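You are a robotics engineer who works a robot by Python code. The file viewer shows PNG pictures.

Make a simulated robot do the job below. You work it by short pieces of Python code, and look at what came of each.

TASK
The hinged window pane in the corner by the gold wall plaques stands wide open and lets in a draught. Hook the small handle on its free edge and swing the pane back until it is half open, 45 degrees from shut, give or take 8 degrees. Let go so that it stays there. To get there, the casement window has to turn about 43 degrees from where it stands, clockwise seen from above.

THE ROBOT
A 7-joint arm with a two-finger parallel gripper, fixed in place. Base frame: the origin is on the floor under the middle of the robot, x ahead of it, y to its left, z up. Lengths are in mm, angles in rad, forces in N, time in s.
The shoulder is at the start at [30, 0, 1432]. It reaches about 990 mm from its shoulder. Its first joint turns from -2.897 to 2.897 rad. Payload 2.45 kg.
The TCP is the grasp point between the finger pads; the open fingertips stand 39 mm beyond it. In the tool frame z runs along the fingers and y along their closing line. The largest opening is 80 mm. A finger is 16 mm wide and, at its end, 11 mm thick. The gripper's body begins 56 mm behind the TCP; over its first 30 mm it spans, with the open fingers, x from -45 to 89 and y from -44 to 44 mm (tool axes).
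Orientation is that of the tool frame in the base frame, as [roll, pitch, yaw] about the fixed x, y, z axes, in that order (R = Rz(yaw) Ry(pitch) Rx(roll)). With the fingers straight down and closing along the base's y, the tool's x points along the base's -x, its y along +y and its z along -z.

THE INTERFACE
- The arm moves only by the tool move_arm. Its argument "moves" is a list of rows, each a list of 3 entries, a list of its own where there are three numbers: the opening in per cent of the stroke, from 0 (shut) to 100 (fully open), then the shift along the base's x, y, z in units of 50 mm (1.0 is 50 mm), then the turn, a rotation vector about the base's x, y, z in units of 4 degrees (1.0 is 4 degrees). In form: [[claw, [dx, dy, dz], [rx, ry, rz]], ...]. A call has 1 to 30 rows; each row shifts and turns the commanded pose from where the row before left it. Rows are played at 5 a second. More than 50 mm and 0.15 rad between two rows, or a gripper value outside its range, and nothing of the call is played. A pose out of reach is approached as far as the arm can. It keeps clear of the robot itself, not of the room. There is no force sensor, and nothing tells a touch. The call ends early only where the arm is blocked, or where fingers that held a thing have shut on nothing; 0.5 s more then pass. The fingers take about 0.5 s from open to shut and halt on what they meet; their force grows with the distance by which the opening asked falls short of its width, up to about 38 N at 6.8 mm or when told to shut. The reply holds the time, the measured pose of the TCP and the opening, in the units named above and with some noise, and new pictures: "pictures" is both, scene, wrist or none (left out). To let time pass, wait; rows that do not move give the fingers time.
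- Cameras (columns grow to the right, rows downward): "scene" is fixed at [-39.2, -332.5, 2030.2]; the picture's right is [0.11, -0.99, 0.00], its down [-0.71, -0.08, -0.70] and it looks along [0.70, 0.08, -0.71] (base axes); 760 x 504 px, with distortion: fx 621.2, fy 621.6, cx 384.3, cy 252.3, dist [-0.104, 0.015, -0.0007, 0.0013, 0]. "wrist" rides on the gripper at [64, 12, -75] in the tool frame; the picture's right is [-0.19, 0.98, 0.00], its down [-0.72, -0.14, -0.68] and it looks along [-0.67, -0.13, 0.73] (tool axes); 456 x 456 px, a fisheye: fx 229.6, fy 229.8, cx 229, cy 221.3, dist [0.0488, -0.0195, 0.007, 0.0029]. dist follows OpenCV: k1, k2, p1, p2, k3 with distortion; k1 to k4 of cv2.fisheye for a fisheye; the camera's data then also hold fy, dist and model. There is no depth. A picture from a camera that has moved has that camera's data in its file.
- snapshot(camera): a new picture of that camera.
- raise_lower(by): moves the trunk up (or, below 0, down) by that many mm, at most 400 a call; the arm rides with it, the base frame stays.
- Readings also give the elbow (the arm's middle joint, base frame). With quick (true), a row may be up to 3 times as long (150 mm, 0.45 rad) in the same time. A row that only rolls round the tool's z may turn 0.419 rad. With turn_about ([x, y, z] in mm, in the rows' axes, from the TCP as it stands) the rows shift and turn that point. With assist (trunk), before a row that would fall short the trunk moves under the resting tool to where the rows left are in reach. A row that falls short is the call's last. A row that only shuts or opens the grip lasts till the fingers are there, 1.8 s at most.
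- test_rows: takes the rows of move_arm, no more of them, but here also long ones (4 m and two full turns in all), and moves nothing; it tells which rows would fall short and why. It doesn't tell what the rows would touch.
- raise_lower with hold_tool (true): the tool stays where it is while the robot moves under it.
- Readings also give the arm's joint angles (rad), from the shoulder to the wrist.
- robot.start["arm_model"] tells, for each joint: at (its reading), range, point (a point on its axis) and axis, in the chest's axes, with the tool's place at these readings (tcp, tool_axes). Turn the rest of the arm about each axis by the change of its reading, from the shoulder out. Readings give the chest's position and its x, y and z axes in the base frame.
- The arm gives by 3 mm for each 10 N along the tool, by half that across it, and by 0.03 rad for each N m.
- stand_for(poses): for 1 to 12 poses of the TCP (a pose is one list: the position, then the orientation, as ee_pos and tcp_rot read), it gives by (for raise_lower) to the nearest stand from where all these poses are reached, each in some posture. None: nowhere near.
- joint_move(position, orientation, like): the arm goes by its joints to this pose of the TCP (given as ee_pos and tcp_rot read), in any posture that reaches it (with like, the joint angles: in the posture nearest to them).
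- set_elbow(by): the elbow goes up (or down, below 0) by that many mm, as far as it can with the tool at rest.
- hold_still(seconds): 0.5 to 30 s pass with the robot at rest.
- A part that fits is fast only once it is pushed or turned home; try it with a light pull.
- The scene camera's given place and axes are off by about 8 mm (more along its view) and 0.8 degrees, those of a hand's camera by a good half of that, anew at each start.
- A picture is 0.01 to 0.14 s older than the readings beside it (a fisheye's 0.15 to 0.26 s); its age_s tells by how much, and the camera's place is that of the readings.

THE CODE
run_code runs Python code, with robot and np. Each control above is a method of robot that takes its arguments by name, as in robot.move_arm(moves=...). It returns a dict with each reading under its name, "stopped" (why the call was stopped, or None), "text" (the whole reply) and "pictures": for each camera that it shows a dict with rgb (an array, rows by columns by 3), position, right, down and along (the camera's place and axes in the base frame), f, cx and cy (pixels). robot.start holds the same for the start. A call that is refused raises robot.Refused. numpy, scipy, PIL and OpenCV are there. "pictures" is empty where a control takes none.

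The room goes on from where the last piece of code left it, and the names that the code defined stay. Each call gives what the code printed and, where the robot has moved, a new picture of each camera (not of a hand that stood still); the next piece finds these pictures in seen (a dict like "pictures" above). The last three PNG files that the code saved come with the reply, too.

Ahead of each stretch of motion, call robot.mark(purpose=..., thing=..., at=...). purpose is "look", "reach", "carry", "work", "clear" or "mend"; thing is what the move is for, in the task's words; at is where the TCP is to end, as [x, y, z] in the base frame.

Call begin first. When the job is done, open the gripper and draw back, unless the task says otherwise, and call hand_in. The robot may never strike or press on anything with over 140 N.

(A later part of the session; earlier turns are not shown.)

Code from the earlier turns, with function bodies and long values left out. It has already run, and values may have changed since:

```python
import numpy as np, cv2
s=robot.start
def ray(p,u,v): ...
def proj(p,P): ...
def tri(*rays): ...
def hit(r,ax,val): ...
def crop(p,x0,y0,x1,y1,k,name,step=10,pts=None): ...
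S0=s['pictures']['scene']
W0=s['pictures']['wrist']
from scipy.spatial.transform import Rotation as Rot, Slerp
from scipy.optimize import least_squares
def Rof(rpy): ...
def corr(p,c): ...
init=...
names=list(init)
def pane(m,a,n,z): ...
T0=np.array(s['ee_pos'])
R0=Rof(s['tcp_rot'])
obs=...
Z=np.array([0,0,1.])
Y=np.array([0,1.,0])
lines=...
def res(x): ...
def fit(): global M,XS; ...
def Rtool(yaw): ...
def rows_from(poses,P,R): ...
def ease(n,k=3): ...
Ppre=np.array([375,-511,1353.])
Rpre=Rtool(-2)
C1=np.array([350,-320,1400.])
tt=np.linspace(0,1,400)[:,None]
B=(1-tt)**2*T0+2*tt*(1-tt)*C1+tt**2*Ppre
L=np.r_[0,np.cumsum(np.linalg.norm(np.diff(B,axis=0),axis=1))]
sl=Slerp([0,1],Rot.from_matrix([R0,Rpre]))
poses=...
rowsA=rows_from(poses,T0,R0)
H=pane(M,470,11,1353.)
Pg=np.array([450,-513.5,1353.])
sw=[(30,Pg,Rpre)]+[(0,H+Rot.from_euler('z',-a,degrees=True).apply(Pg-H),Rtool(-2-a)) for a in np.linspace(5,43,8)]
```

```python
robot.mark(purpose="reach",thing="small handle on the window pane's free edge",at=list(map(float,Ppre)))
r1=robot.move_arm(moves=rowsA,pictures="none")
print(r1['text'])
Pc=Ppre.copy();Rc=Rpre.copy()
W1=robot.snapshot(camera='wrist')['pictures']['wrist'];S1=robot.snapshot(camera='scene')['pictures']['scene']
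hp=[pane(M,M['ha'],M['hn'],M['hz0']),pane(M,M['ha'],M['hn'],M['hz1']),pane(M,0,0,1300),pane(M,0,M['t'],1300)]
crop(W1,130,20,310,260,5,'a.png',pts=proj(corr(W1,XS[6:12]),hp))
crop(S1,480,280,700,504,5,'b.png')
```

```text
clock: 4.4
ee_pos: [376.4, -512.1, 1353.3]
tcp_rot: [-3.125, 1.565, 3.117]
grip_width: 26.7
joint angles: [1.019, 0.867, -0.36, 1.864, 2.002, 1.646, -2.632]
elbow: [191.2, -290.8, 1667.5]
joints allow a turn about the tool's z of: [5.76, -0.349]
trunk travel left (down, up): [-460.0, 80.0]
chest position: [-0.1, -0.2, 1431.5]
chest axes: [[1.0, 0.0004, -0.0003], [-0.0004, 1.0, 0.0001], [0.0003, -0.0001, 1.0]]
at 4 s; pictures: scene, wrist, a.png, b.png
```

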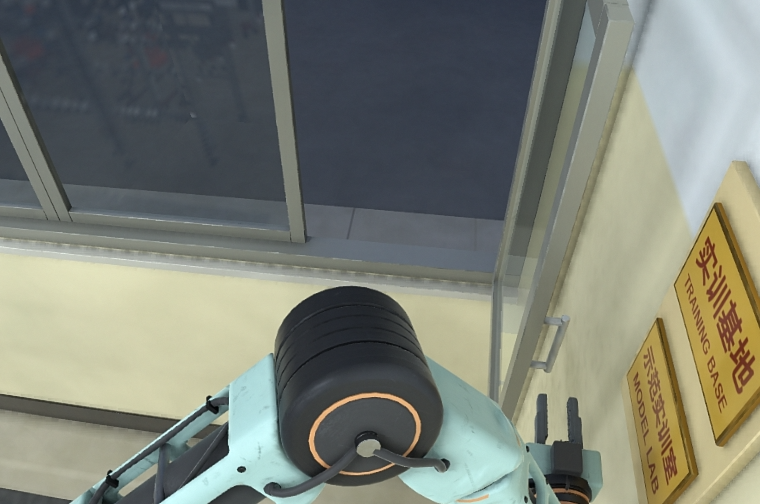

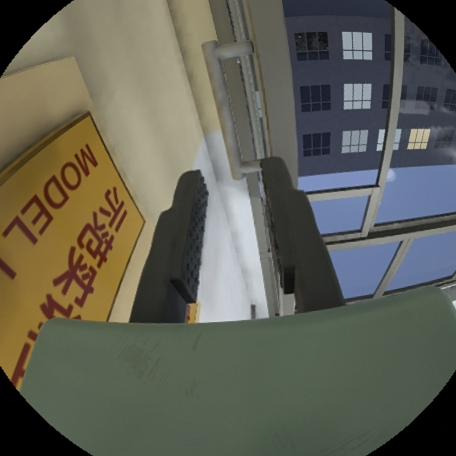

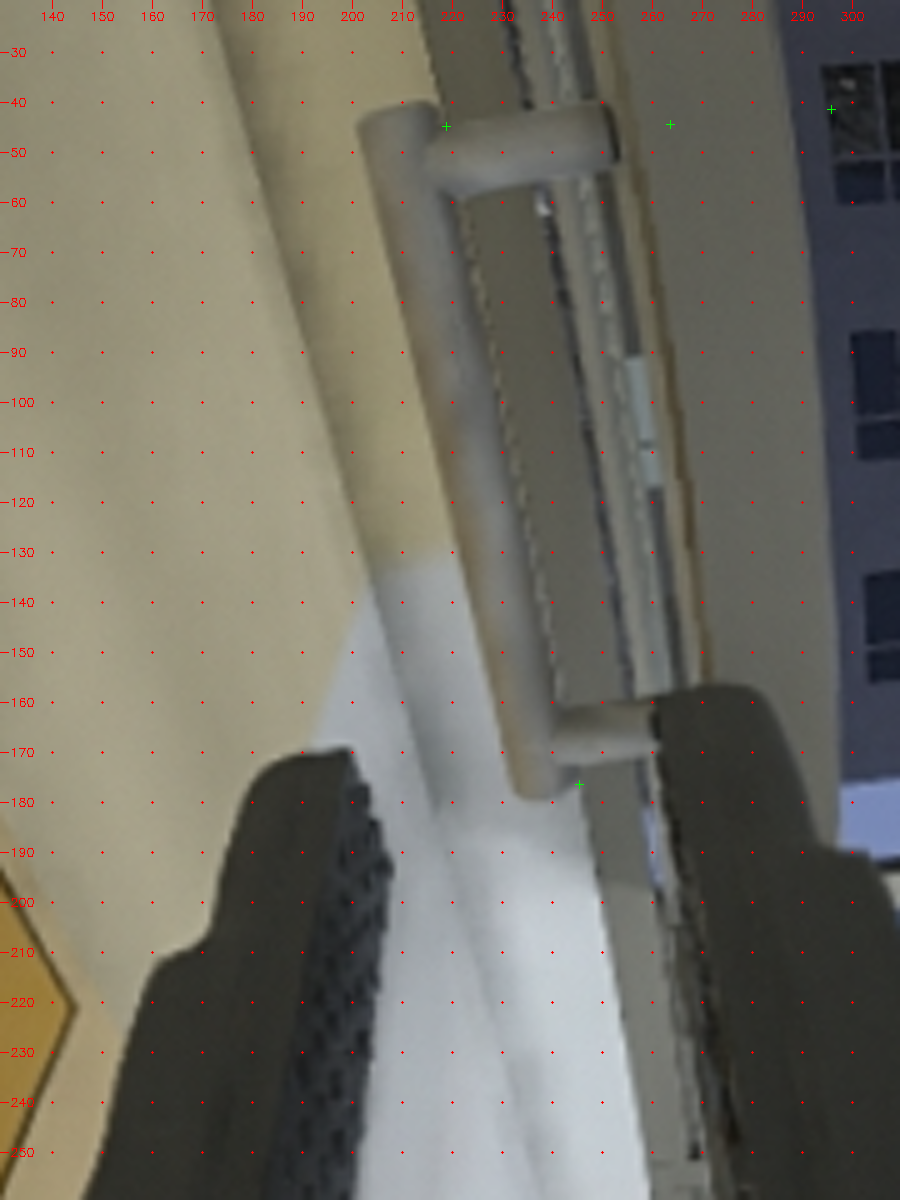

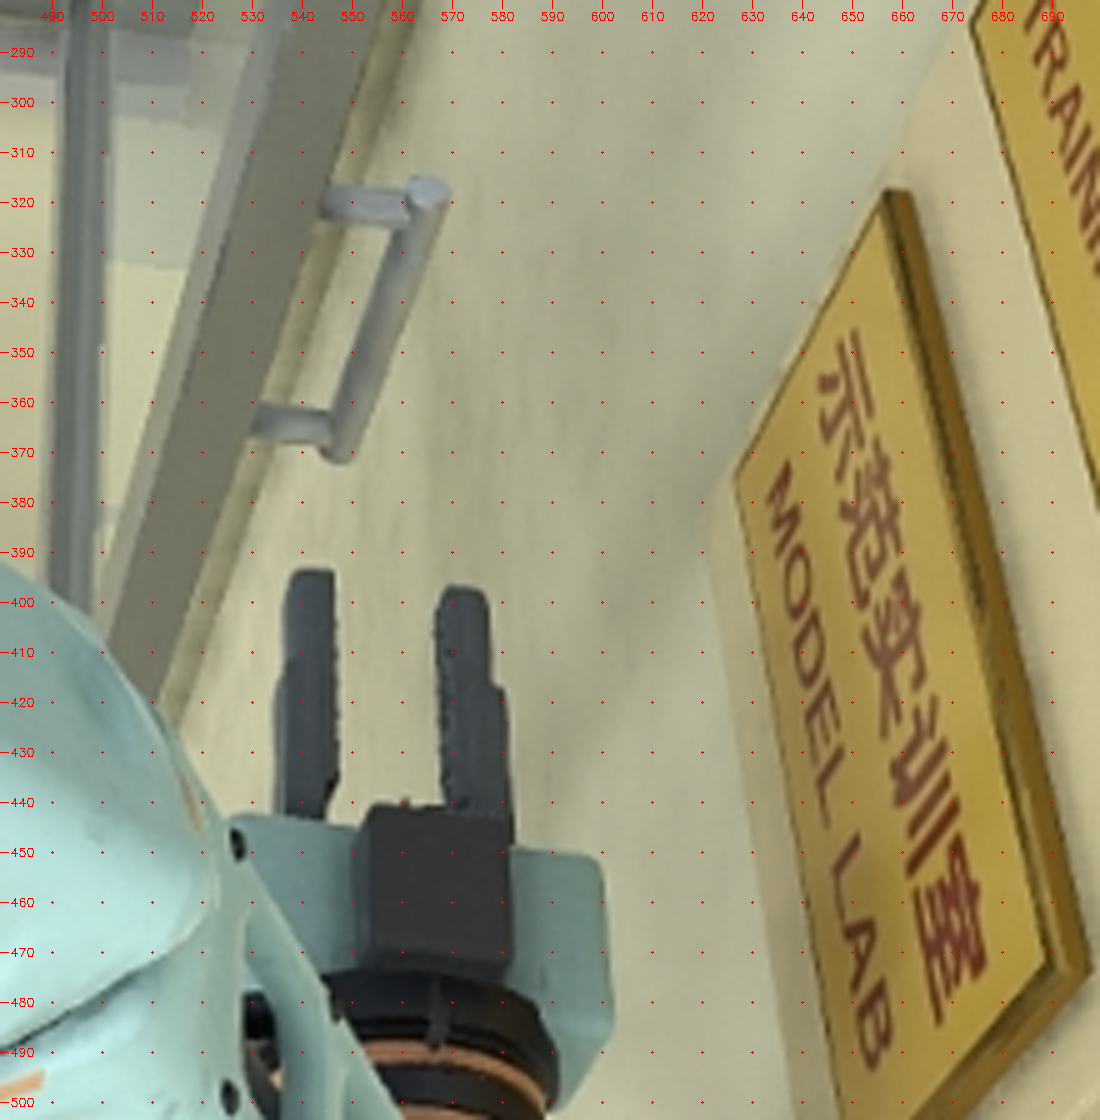

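```python
T1=np.array(r1['ee_pos']);R1=Rof(r1['tcp_rot'])
print(R1.round(4), W1['position'], T1+R1@[64,12,-75])
init.pop('sk',None); init.update(ext=42,px=500,py=-640,pz=1400,pzb=1265); names=list(init)
obs+=[(W1,(209,42.5),lambda m:pane(m,m['ha'],m['hn'],m['hz0']),.8),(W1,(237.5,176),lambda m:pane(m,m['ha'],m['hn'],m['hz1']),1),
 (W1,(199.5,169),lambda m:T1+R1@[8,-13.35,m['ext']],2.5),(W1,(208.5,193),lambda m:T1+R1@[-8,-13.35,m['ext']],2.5),
 (S1,(546.3,393.3),lambda m:T1+R1@[-8,13.35,m['ext']],1),(S1,(568.8,396.3),lambda m:T1+R1@[-8,-13.35,m['ext']],1),
 (S1,(656.3,317.3),lambda m:[m['px'],m['py'],m['pz']],.8),(W1,(145,221),lambda m:[m['px'],m['py'],m['pz']],.8),
 (S1,(626,375.5),lambda m:[m['px'],m['py'],m['pzb']],.8),(W1,(90.5,114),lambda m:[m['px'],m['py'],m['pzb']],2)]
for uv in [(287.3,40),(293.5,100),(297,170)]: lines.append((W1,uv,lambda m:(pane(m,0,0,0),Z),1))
for uv in [(256.5,50),(265.5,100),(272.5,155)]: lines.append((W1,uv,lambda m:(pane(m,0,m['t'],0),Z),1))
fit()
hb=pane(M,M['ha'],M['hn'],(M['hz0']+M['hz1'])/2)
print('bar in tool',R1.T@(hb-T1),'frame face',R1.T@(pane(M,0,M['t'],hb[2])-T1))
Wc=corr(W1,XS[6:12]);Sc=corr(S1,XS[:6])
print('dia',np.linalg.norm(hit(ray(Wc,214.5,100),0,hb[0])-hit(ray(Wc,229.5,97),0,hb[0])))
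print('hinge',pane(M,M['W'],0,1353))
for uv in [(537,397),(546.3,397),(535,420),(537,411),(577.5,400),(578,417),(581,420)]:
    print(uv,(R1.T@(hit(ray(Sc,*uv),2,T1[2]+8)-T1)).round(1))
```

```text
[[-0.0058  0.0412  0.9991]
 [ 0.0001  0.9992 -0.0412]
 [-1.     -0.0001 -0.0058]] [ 298.9 -497.1 1291.8] [ 301.58808893 -497.01305993 1289.73458329]
[ 1.65  2.53 -2.96  0.26  0.67 -0.47 -0.38  1.36  5.24 -0.23 -0.31 -0.12]
{'fx': (467.8, 2.0), 'fy': (-468.0, 0.7), 'th': (-2.0, 0.3), 'z0': (997.9, 2.9), 'z1': (1812.6, 1.5), 't': (20.6, 0.5), 'W': (465.6, 20.2), 'sw': (34.4, 2.4), 'ha': (18.4, 1.8), 'hn': (51.5, 0.6), 'hz0': (1290.8, 1.1), 'hz1': (1407.9, 1.0), 'wx': (947.5, 5.6), 'wy': (-660.3, 4.3), 'mx': (998.0, 7.9), 'my': (-40.8, 2.9), 'mz': (987.7, 8.8), 'ty': (46.4, 4.1), 'mw': (35.5, 2.6), 'ext': (19.4, 1.5), 'px': (471.6, 1.5), 'py': (-626.6, 1.0), 'pz': (1437.9, 1.1), 'pzb': (1312.3, 1.6)}
[ 0.3  0.4 -0.3  0.4  1.1 -0.8 -0.1  0.4  1.5 -0.7 -0.9 -0.4  0.2 -0.3  0.5 -0.1 -0.5 -0.2  0.7  0.5 -1.8  1.1  0.6  0.2 -0.6 -0.2  0.4 -0.3 -0.7  0.2  0.4
  0.2 -0.4  0.2  0.6  0.1 -0.  -0.  -0.1  0.1 -0.1  0.2  0.5 -0.2  0.1 -0.2 -0.   0.2  0.1  0.2 -0.4 -0.4 -1.1  0.1 -0.1  0.   0.8 -0.2  0.2 -1.   0.   0.2
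  0.3  0.5 -1.   0.1 -0.2  0.8  0.5  0.4  0.8 -1.1 -0.5 -1.2 -0.1 -0.7  0.1 -0.1  0.6  0.4  0.3  0.1  0.1  0.3  0.4  0.5 -0.7 -1. ]
handle [ 484.40820362 -520.12619165 1349.36219906]
bar in tool [  3.31073276  -3.57194334 108.26808555] frame face [ 3.4154545  27.16861657 89.68877203]
dia 11.90042016064977
hinge [ 933.16195611 -484.45254098 1353.        ]
(537, 397) [-8.1 25.4 12.7]
(546.3, 397) [-8.1 13.8 14.4]
(535, 420) [ -7.9  28.2 -20.5]
(537, 411) [-8.  25.6 -7.5]
(577.5, 400) [ -8.1 -25.4  15.8]
(578, 417) [ -7.9 -24.7  -8.6]
(581, 420) [ -7.9 -28.2 -12.3]
at 4 s; pictures: none, as the robot has not moved
```

```python
for i in range(4):
    q=robot.snapshot(camera='wrist'); w=q['pictures']['wrist']
    print(q.get('ee_pos'),q.get('tcp_rot'),q.get('grip_width'),w['position'],w['along'],w['right'])
print(q['text'])
print(W1['position'],W1['along'],W1['right'])
hp=[pane(M,M['ha'],M['hn'],M['hz0']),pane(M,M['ha'],M['hn'],M['hz1']),pane(M,0,0,1300),pane(M,0,M['t'],1300)]+[T1+R1@[a,b,M['ext']] for a in(8,-8) for b in (13.35,-13.35)]
crop(w,150,20,320,220,6,'a.png',pts=proj(corr(W1,XS[6:12]),hp))
```

```text
None None None [ 298.9 -497.1 1291.8] [ 0.73   -0.1597  0.6645] [0.0387 0.9804 0.193 ]
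None None None [ 298.9 -497.1 1291.8] [ 0.73   -0.1597  0.6645] [0.0387 0.9804 0.193 ]
None None None [ 298.9 -497.1 1291.8] [ 0.73   -0.1597  0.6645] [0.0387 0.9804 0.193 ]
None None None [ 298.9 -497.1 1291.8] [ 0.73   -0.1597  0.6645] [0.0387 0.9804 0.193 ]
taken
[ 298.9 -497.1 1291.8] [ 0.73   -0.1597  0.6645] [0.0387 0.9804 0.193 ]
at 4 s; pictures: a.png
```

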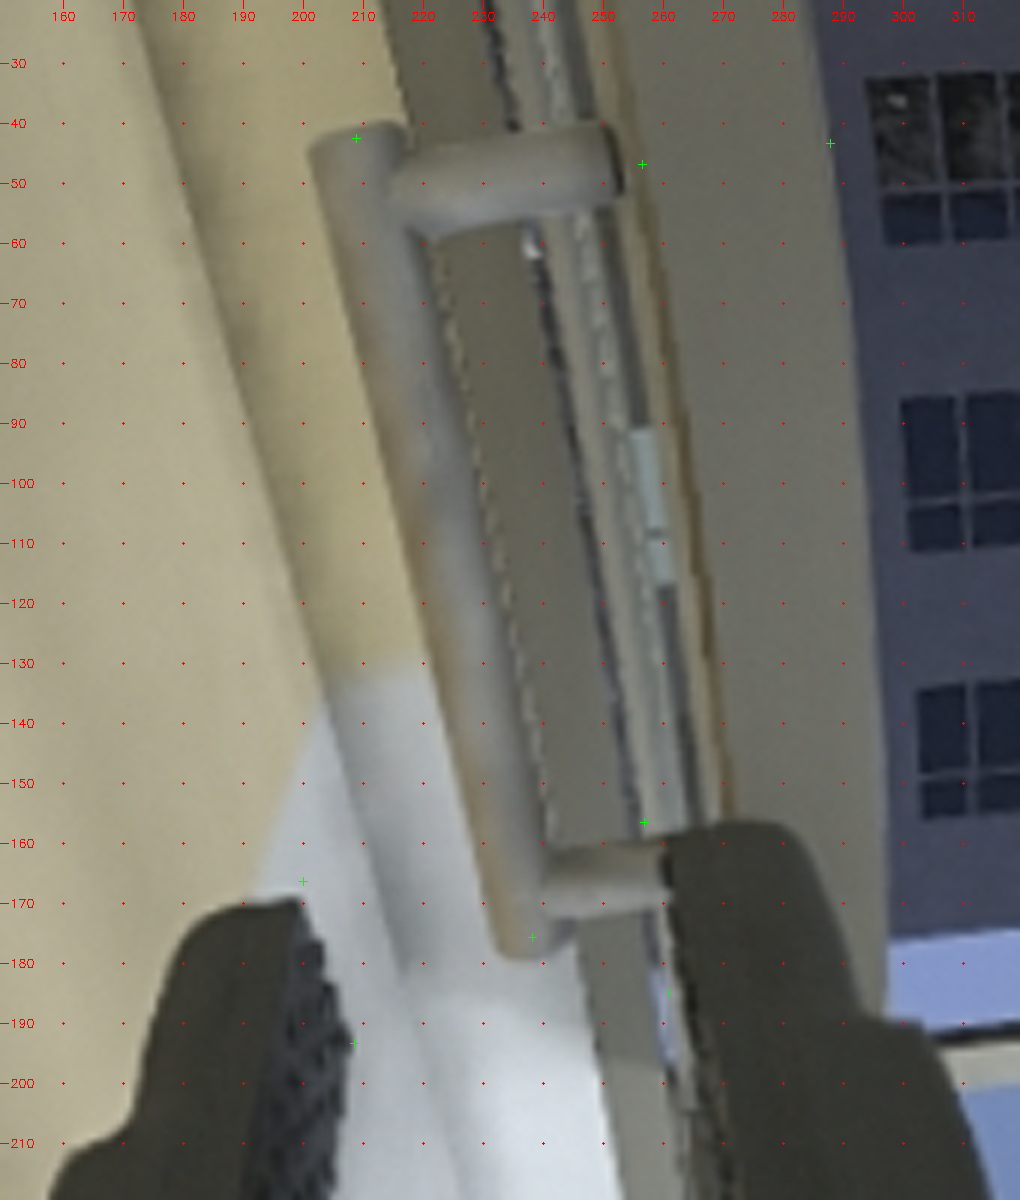

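```python
Pg=hb+3*Rtool(-2)[:,2]+np.array([0,-0.3,0])
d=Pg-T1; u=Rtool(-2)[:,2]; al=d@u; lat=d-al*u
fr=np.cumsum([12,22,24,20,15,10,6,2])/111
poses=[(27,T1+u*al*f+lat*min(1,f/0.5),Rpre) for f in fr]
robot.mark(purpose="reach",thing="small handle on the window pane's free edge",at=list(map(float,Pg)))
r2=robot.move_arm(moves=rows_from(poses,T1,Rpre),pictures="none")
print(Pg,r2['text'])
W2=robot.snapshot(camera='wrist')['pictures']['wrist'];S2=robot.snapshot(camera='scene')['pictures']['scene']
crop(W2,130,20,340,320,4,'a.png',pts=proj(corr(W2,XS[6:12]),hp[:4]+[hb]))
crop(S2,490,280,620,420,8,'b.png')
```

```text
[ 487.4063761  -520.53089014 1349.36219906] clock: 6.6
ee_pos: [486.1, -517.7, 1351.1]
tcp_rot: [3.138, 1.566, 3.105]
grip_width: 22.2
joint angles: [0.911, 0.923, -0.278, 1.695, 2.126, 1.468, -2.567]
elbow: [234.1, -280.6, 1645.9]
joints allow a turn about the tool's z of: [5.76, -1.047]
trunk travel left (down, up): [-460.0, 80.0]
chest position: [-0.7, -0.1, 1431.9]
chest axes: [[1.0, 0.0008, -0.0001], [-0.0008, 1.0, 0.0001], [0.0001, -0.0001, 1.0]]
at 7 s; pictures: scene, wrist, a.png, b.png
```

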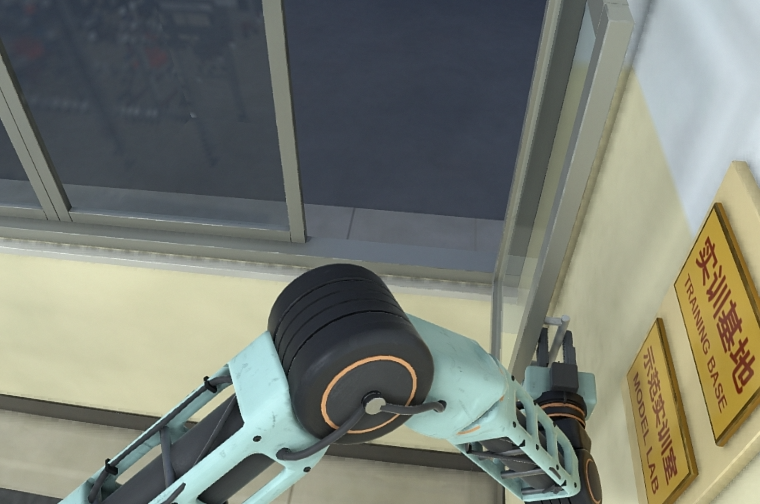

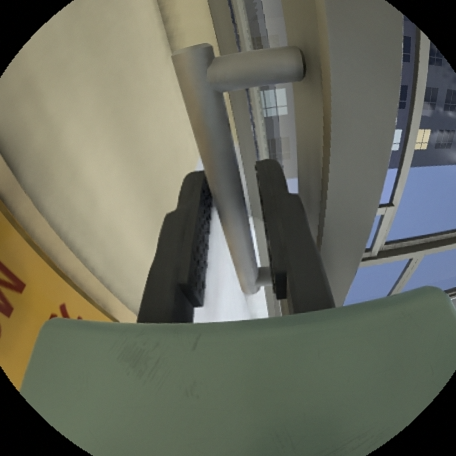

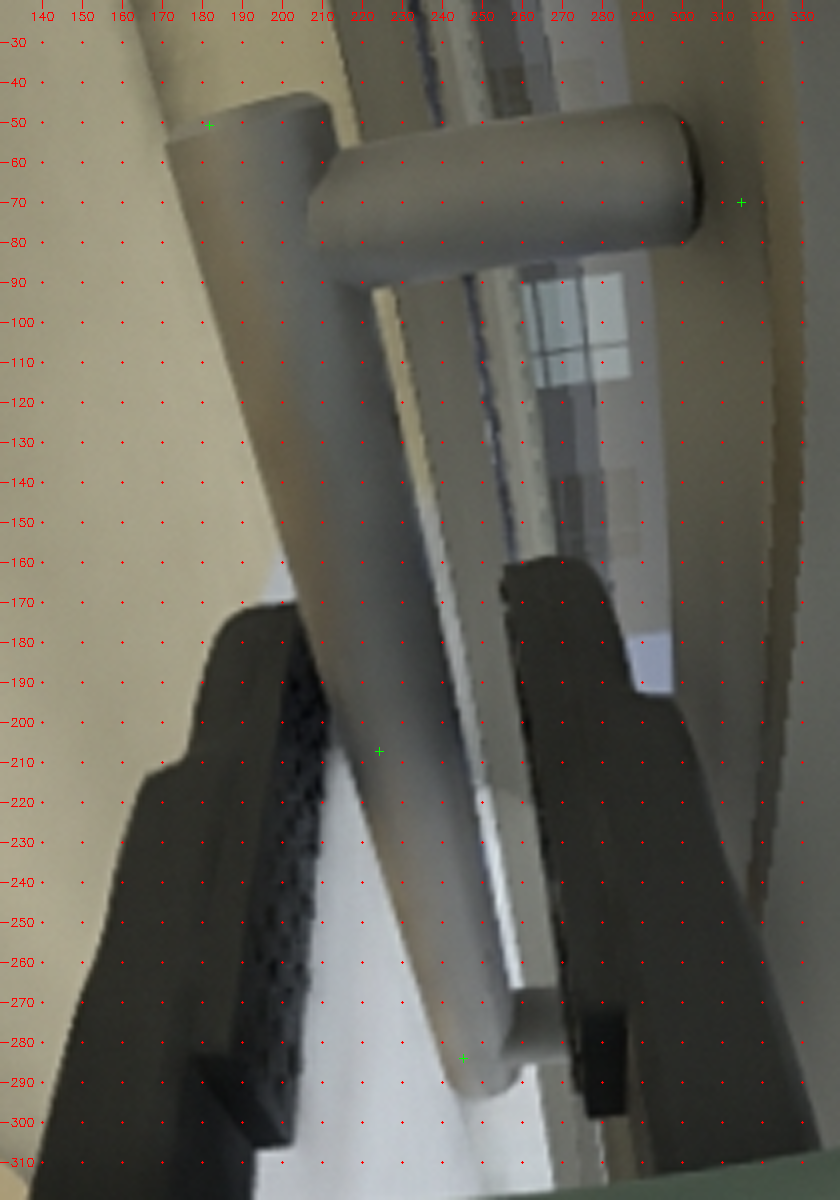

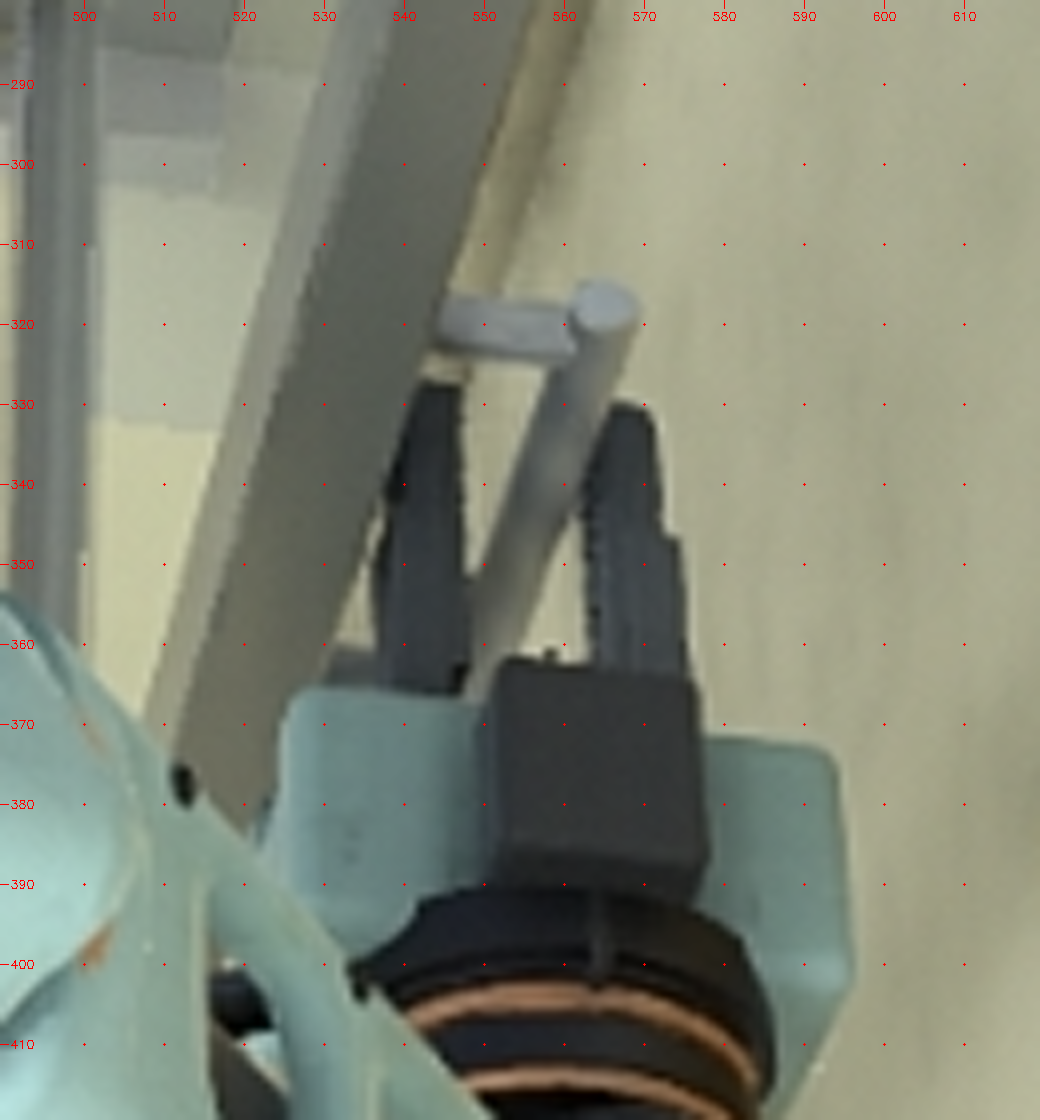

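```python
Sc=corr(S0,XS[:6]);W0c=corr(W0,XS[6:12])
def topane(r,n,m=None):
    m=m or M
    o,d=r;P=pane(m,0,n,0);u=pane(m,1,n,0)-P;nn=pane(m,0,n+1,0)-P
    Xp=o+d*((P-o)@nn)/(d@nn); return round((Xp-P)@u,1),round(Xp[2],1)
def toz(r,z):
    Xp=hit(r,2,z);P=pane(M,0,0,z);return round((Xp-P)@(pane(M,1,0,z)-P),1),round((Xp-P)@(pane(M,0,1,z)-P),1)
print('W0 inner corner free',topane(ray(W0c,56.5,113.7),M['t']),'hinge',topane(ray(W0c,109.5,211.3),M['t']))
for z in (1028,1033): print('S inner corner',toz(ray(Sc,494,278),z),toz(ray(Sc,502.5,279),z),'W0',toz(ray(W0c,109.5,211.3),z))
# fixed frame edges
for nm,a,b in [('frame top front',(400,264),(205,198.5)),('frame foot',(400,274.5),(205,193)),('sill front',(400,286),(205,189))]:
    o,d=ray(Sc,*a);o2,d2=ray(W0c,*b)
    t=np.linalg.solve(np.array([[d[0],-d2[0]],[d[2],-d2[2]]]),[o2[0]-o[0],o2[2]-o[2]]);print(nm,(o+d*t[0]).round(),hit((o,d),2,990))
print([hit(ray(Sc,*uv),2,990) for uv in [(20,224),(200,243.5),(490,272.5),(520.5,275)]])
crop(W0,20,170,260,340,6,'a.png')
crop(W1,200,0,330,330,4,'b.png')
crop(S0,270,190,540,320,5,'c.png')
```

```text
W0 inner corner free (35.4, 1030.2) hinge (432.5, 1023.9)
S inner corner (433.3, 1.7) (433.3, 20.4) W0 (429.5, 17.0)
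S inner corner (428.6, 1.1) (428.5, 19.7) W0 (425.9, 12.6)
frame top front [ 910. -276. 1035.] [ 953.7 -273.3  990. ]
frame foot [ 919. -277.  992.] [ 920.7 -276.5  990. ]
sill front [ 958. -276.  909.] [ 885.7 -279.8  990. ]
[array([970.1, 699.2, 990. ]), array([960.6, 210.6, 990. ]), array([ 952.7, -481.7,  990. ]), array([ 953.5, -551.9,  990. ])]
at 7 s; pictures: a.png, b.png, c.png
```

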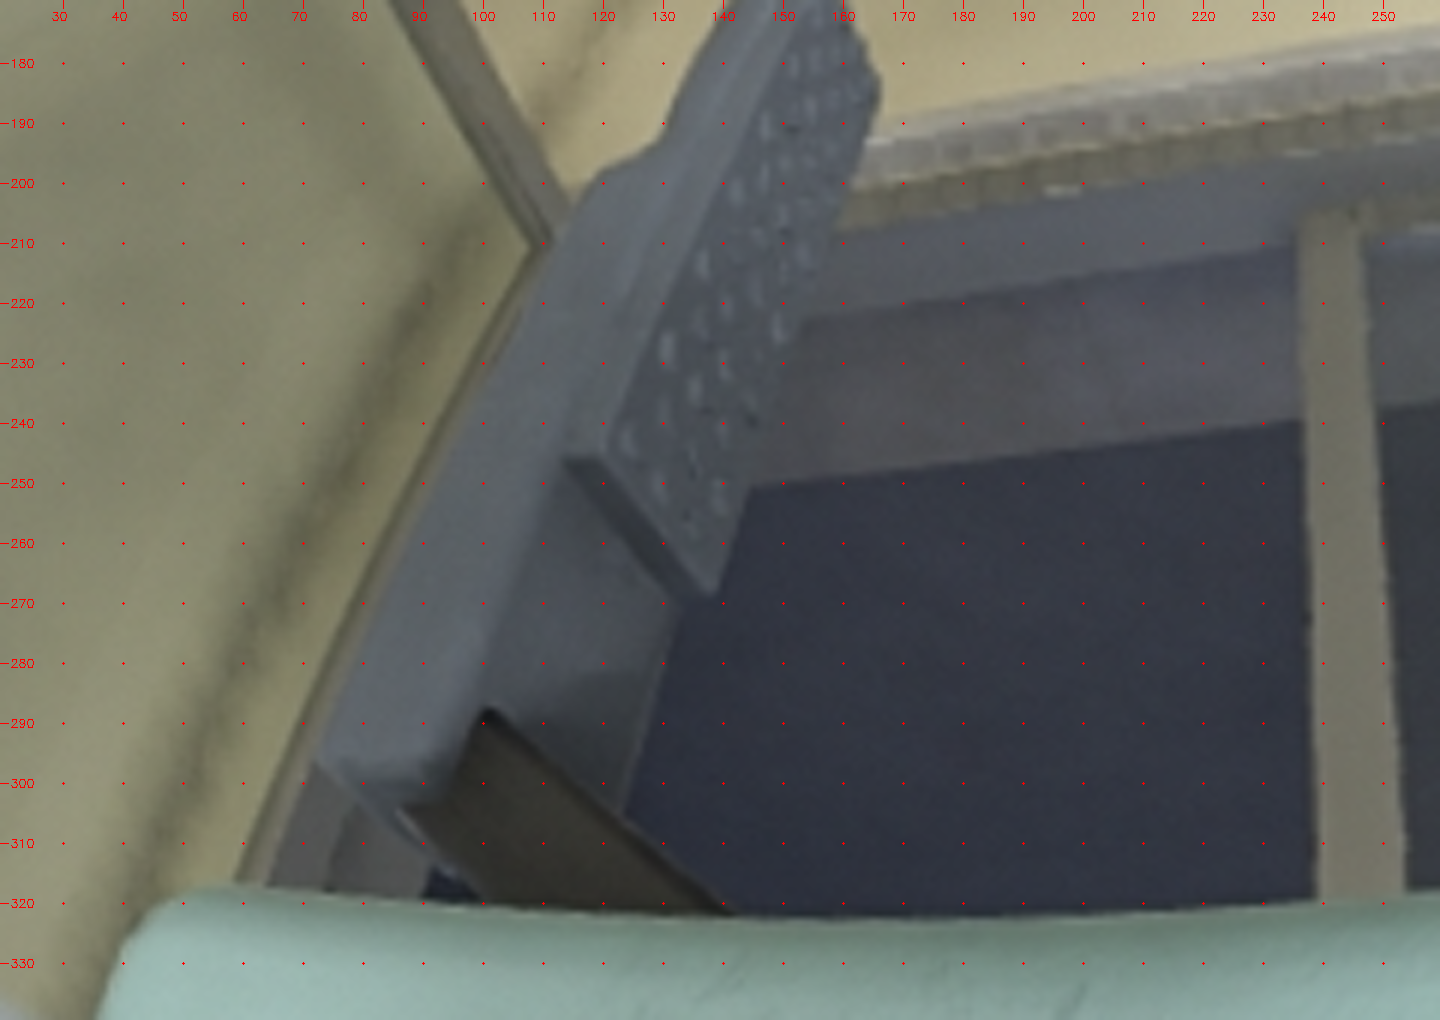

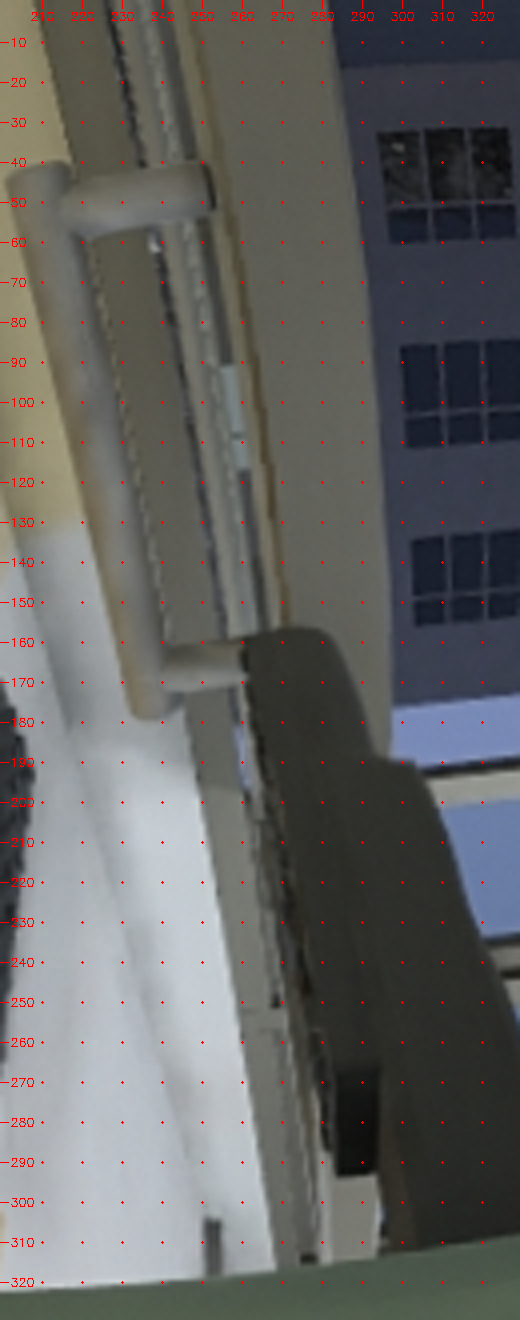

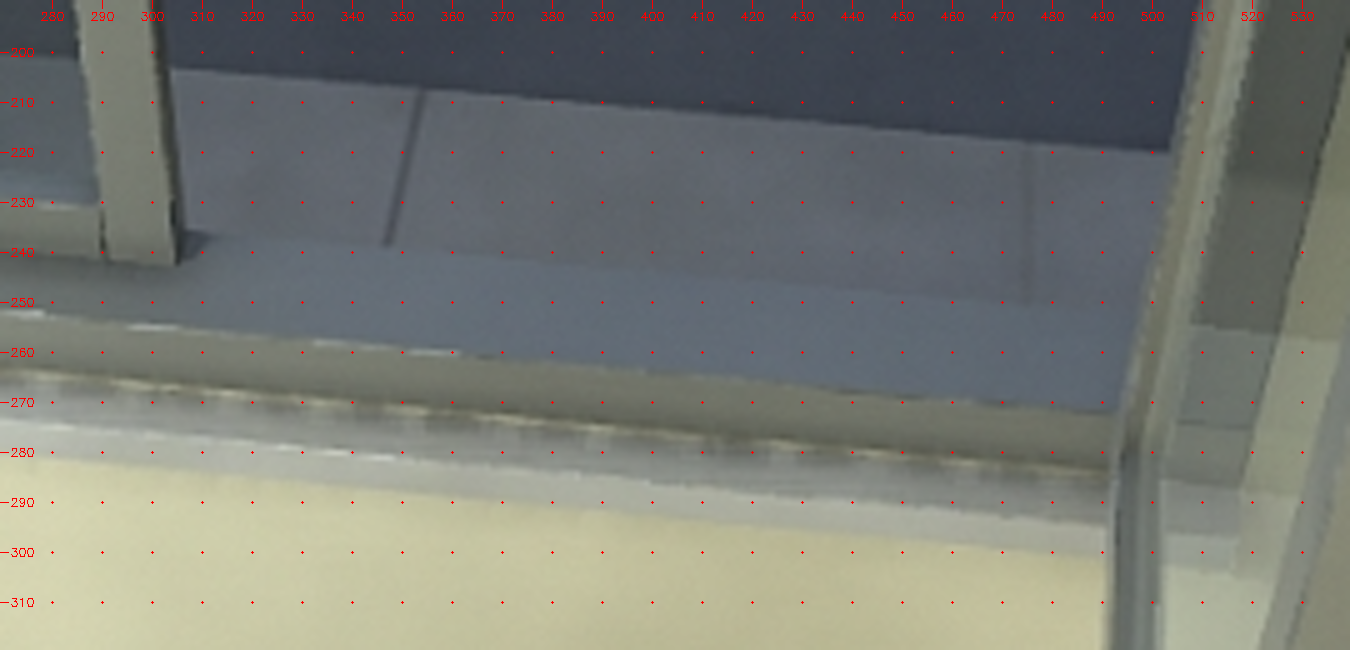

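```python
Pc=Ppre+(Pg-T1)
H=pane(M,466,10.3,Pc[2])
sw=[(10,H+Rot.from_euler('z',-43*e,degrees=True).apply(Pc-H),Rtool(-2-43*e)) for e in ease(22,4)]
rowsS=rows_from(sw,Pc,Rpre)
t=robot.test_rows(moves=rowsS)['text'];print(t,H,sw[-1][1])
if 'every row is in reach' in t:
    robot.mark(purpose="reach",thing="small handle on the window pane's free edge",at=list(map(float,Pc)))
    r3=robot.move_arm(moves=[[10,[0,0,0],[0,0,0]]],pictures="none");print(r3['text'])
    if r3['stopped'] is None and 8.5<r3['grip_width']<15:
        robot.mark(purpose="work",thing="hinged window pane, swung by its handle to half open",at=list(map(float,sw[-1][1])))
        r4=robot.move_arm(moves=rowsS,pictures="none");print(r4['text'])
```

```text
every row is in reach [ 933.18466474 -494.75976407 1349.06219906] [ 589.31350054 -207.82822394 1349.06219906]
clock: 8.1
ee_pos: [484.5, -519.1, 1350.1]
tcp_rot: [3.139, 1.564, 3.105]
grip_width: 12.2
joint angles: [0.915, 0.925, -0.278, 1.693, 2.122, 1.471, -2.567]
elbow: [231.7, -281.0, 1641.9]
joints allow a turn about the tool's z of: [5.76, -1.047]
trunk travel left (down, up): [-460.0, 80.0]
chest position: [-0.9, -0.1, 1429.7]
chest axes: [[1.0, -0.0005, -0.0002], [0.0005, 1.0, 0.0001], [0.0002, -0.0001, 1.0]]
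clock: 16.0
ee_pos: [593.1, -213.8, 1350.8]
tcp_rot: [2.984, 1.567, 2.191]
grip_width: 12.2
joint angles: [1.21, 1.798, 1.491, 2.183, -0.243, -1.768, -1.635]
elbow: [202.5, -354.5, 1337.8]
joints allow a turn about the tool's z of: [4.887, -5.236]
trunk travel left (down, up): [-460.0, 80.0]
chest position: [1.0, -0.8, 1431.6]
chest axes: [[1.0, 0.0001, -0.0012], [-0.0001, 1.0, 0.001], [0.0012, -0.001, 1.0]]
at 16 s; pictures: scene, wrist
```

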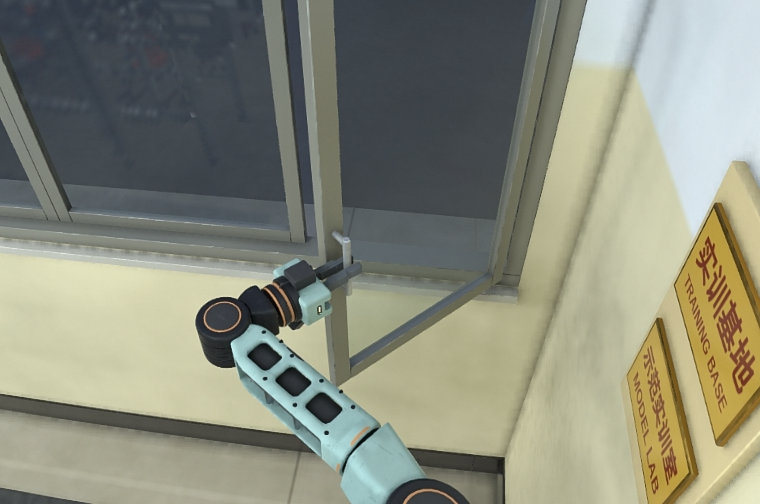

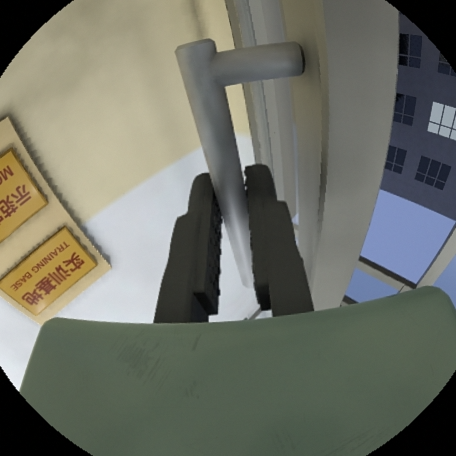

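```python
S4=seen['scene'];W4=seen['wrist']
def pane_rot(a,n,z,ang,Hh=None):
    Hh=H if Hh is None else Hh
    P=pane(M,a,n,z);h=np.array([Hh[0],Hh[1],z]);return h+Rot.from_euler('z',-ang,degrees=True).apply(P-h)
pts=[pane_rot(a,n,z,43) for a,n,z in [(0,0,M['z0']),(0,M['t'],M['z0']),(233,M['t'],M['z0']),(466,M['t'],M['z0']),(35,0,M['z0']+33),(233,0,M['z0']+33),(431,0,M['z0']+33),(M['ha'],M['hn'],M['hz1'])]]
crop(S4,310,220,530,400,6,'a.png',pts=proj(Sc,pts))
T4=np.array(r4['ee_pos']);R4=Rof(r4['tcp_rot'])
print(R4.round(3),R4.T@(T4-sw[-1][1]))
a0=np.arctan2(*(np.array(r3['ee_pos'])-H)[[1,0]]);a1=np.arctan2(*(T4-H)[[1,0]]);print('turned by',np.degrees(a0-a1)%360)
```

```text
[[-0.002  0.712  0.702]
 [ 0.003  0.702 -0.712]
 [-1.     0.001 -0.004]] [-1.76459159 -1.49168264  6.90512411]
turned by 42.66683316813902
at 16 s; pictures: a.png
```

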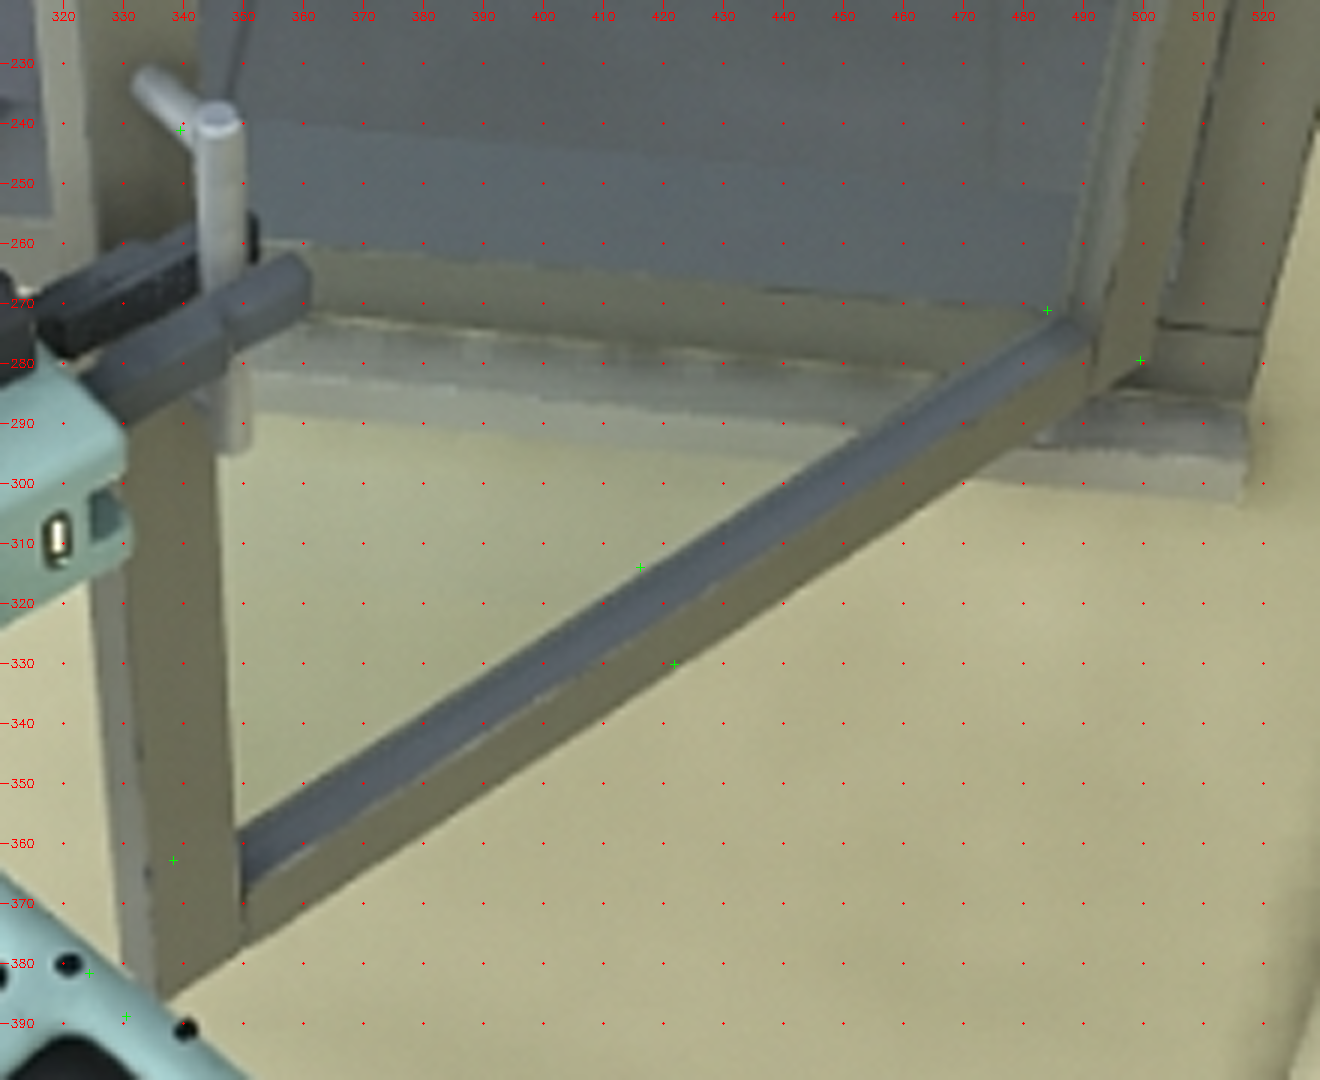

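```python
Pe=sw[-1][1];Re=sw[-1][2];u=Re[:,2]
plan=[(27,0,0),(27,5,0),(27,15,0),(27,30,0),(27,48,0),(40,66,3),(60,82,7),(80,94,10.5),(95,102,13),(100,105,14)]
poses=[(g,Pe-u*b,Rtool(-45+y)) for g,b,y in plan]
rowsC=rows_from(poses,Pe,Re); rowsC[0]=[27,[0,0,0],[0,0,0]]
t=robot.test_rows(moves=rowsC)['text'];print(t)
if 'every row is in reach' in t:
    robot.mark(purpose="clear",thing="small handle on the window pane's free edge",at=list(map(float,poses[-1][1])))
    r5=robot.move_arm(moves=rowsC,pictures="none");print(r5['text'])
    S5=robot.snapshot(camera='scene')['pictures']['scene']
    crop(S5,310,220,530,400,6,'a.png',pts=proj(Sc,pts))
```

```text
every row is in reach
clock: 18.6
ee_pos: [513.3, -134.2, 1350.0]
tcp_rot: [3.071, 1.566, 2.524]
grip_width: 79.6
joint angles: [1.29, 1.787, 1.388, 2.505, -0.283, -1.77, -1.637]
elbow: [175.1, -368.9, 1338.8]
joints allow a turn about the tool's z of: [4.887, -5.061]
trunk travel left (down, up): [-460.0, 80.0]
chest position: [-0.8, -1.3, 1432.0]
chest axes: [[1.0, 0.0001, 0.0], [-0.0001, 1.0, 0.0002], [0.0, -0.0002, 1.0]]
at 19 s; pictures: scene, wrist, a.png
```

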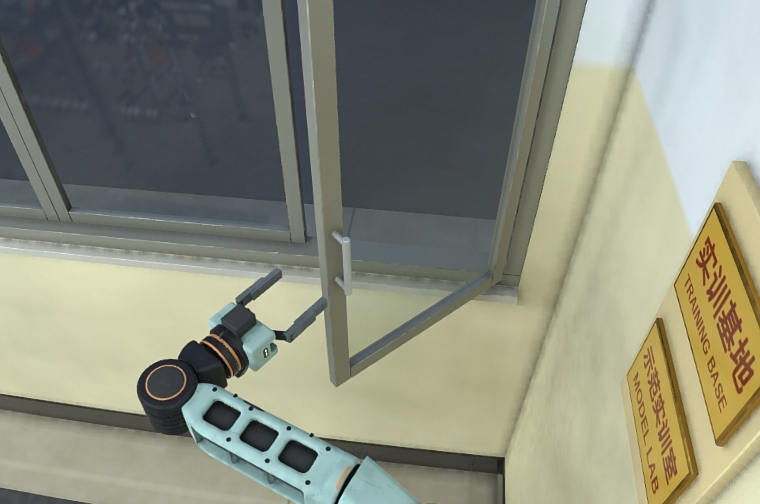

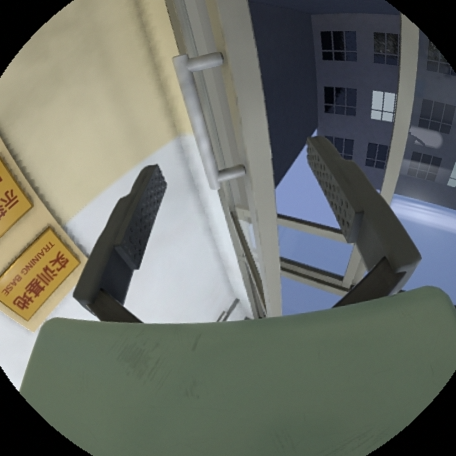

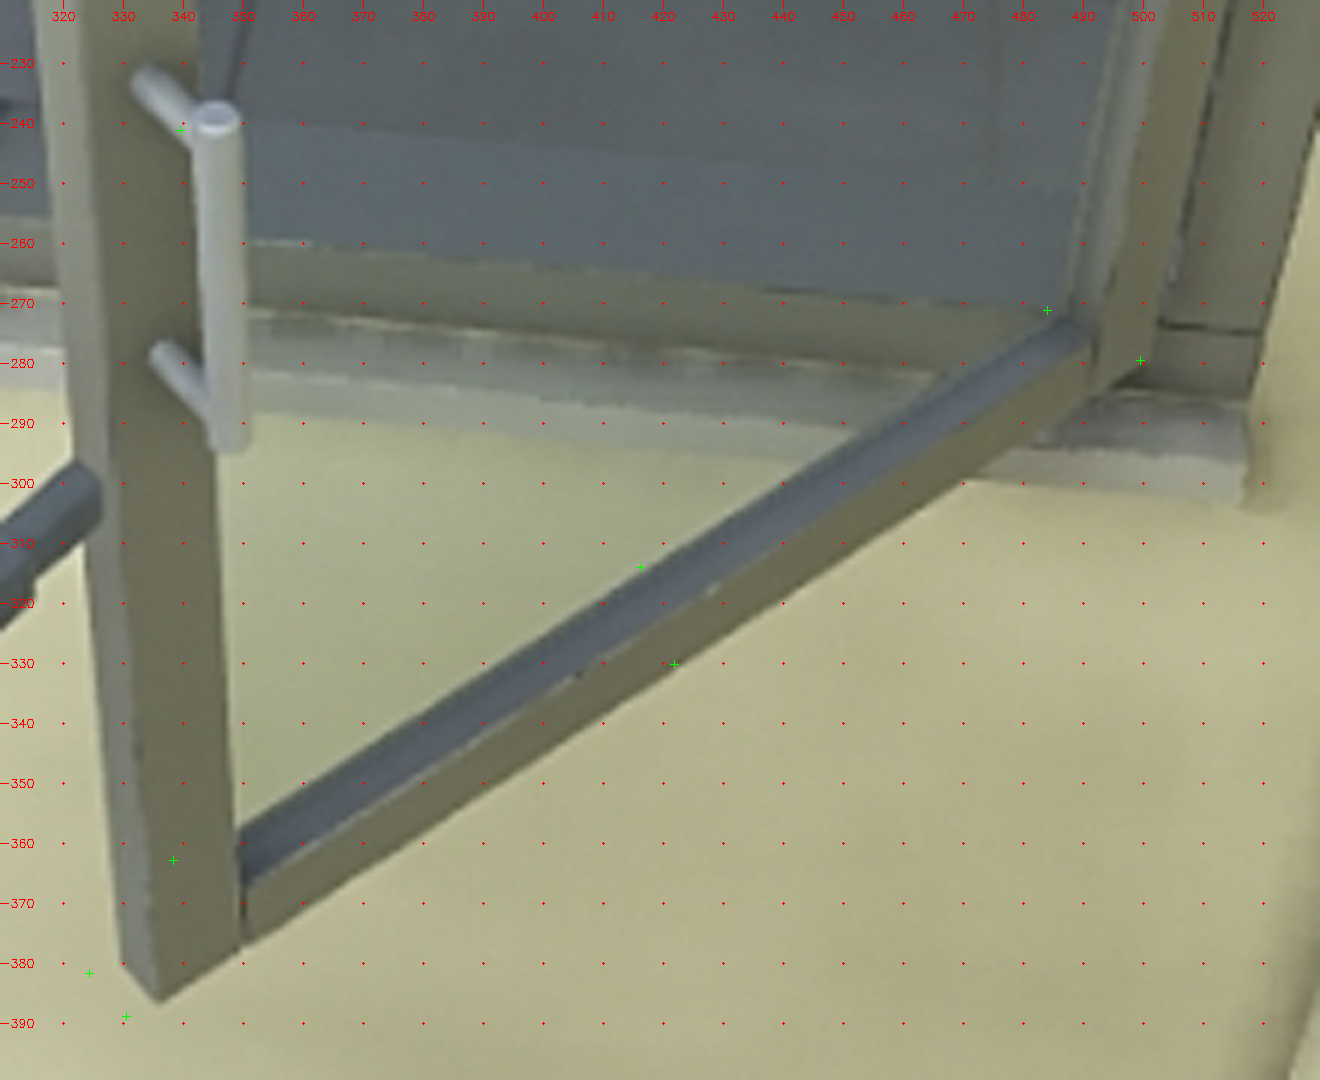

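```python
A=hit(ray(Sc,336,386.7),2,M['z0']);B=hit(ray(Sc,500.5,279.5),2,M['z0'])
a=hit(ray(Sc,200,243.5),2,990);b=hit(ray(Sc,490,272.5),2,990)
v=A-B;w=a-b
print('angle from shut',np.degrees(np.arccos(v@w/np.linalg.norm(v)/np.linalg.norm(w))))
S6=robot.snapshot(camera='scene')['pictures']['scene']
g=lambda p:cv2.cvtColor(p['rgb'][305:380,335:460],cv2.COLOR_RGB2GRAY).astype(np.float32)
print('shift since held, px',cv2.findTransformECC(g(S4),g(S6),np.eye(2,3,dtype=np.float32),cv2.MOTION_TRANSLATION)[1][:,2])
```

```text
angle from shut 45.760285002681265
shift since held, px [-0.21314465 -0.0356411 ]
at 19 s; pictures: none, as the robot has not moved
```

Request:
hand_in()

```text
Handed in.
```

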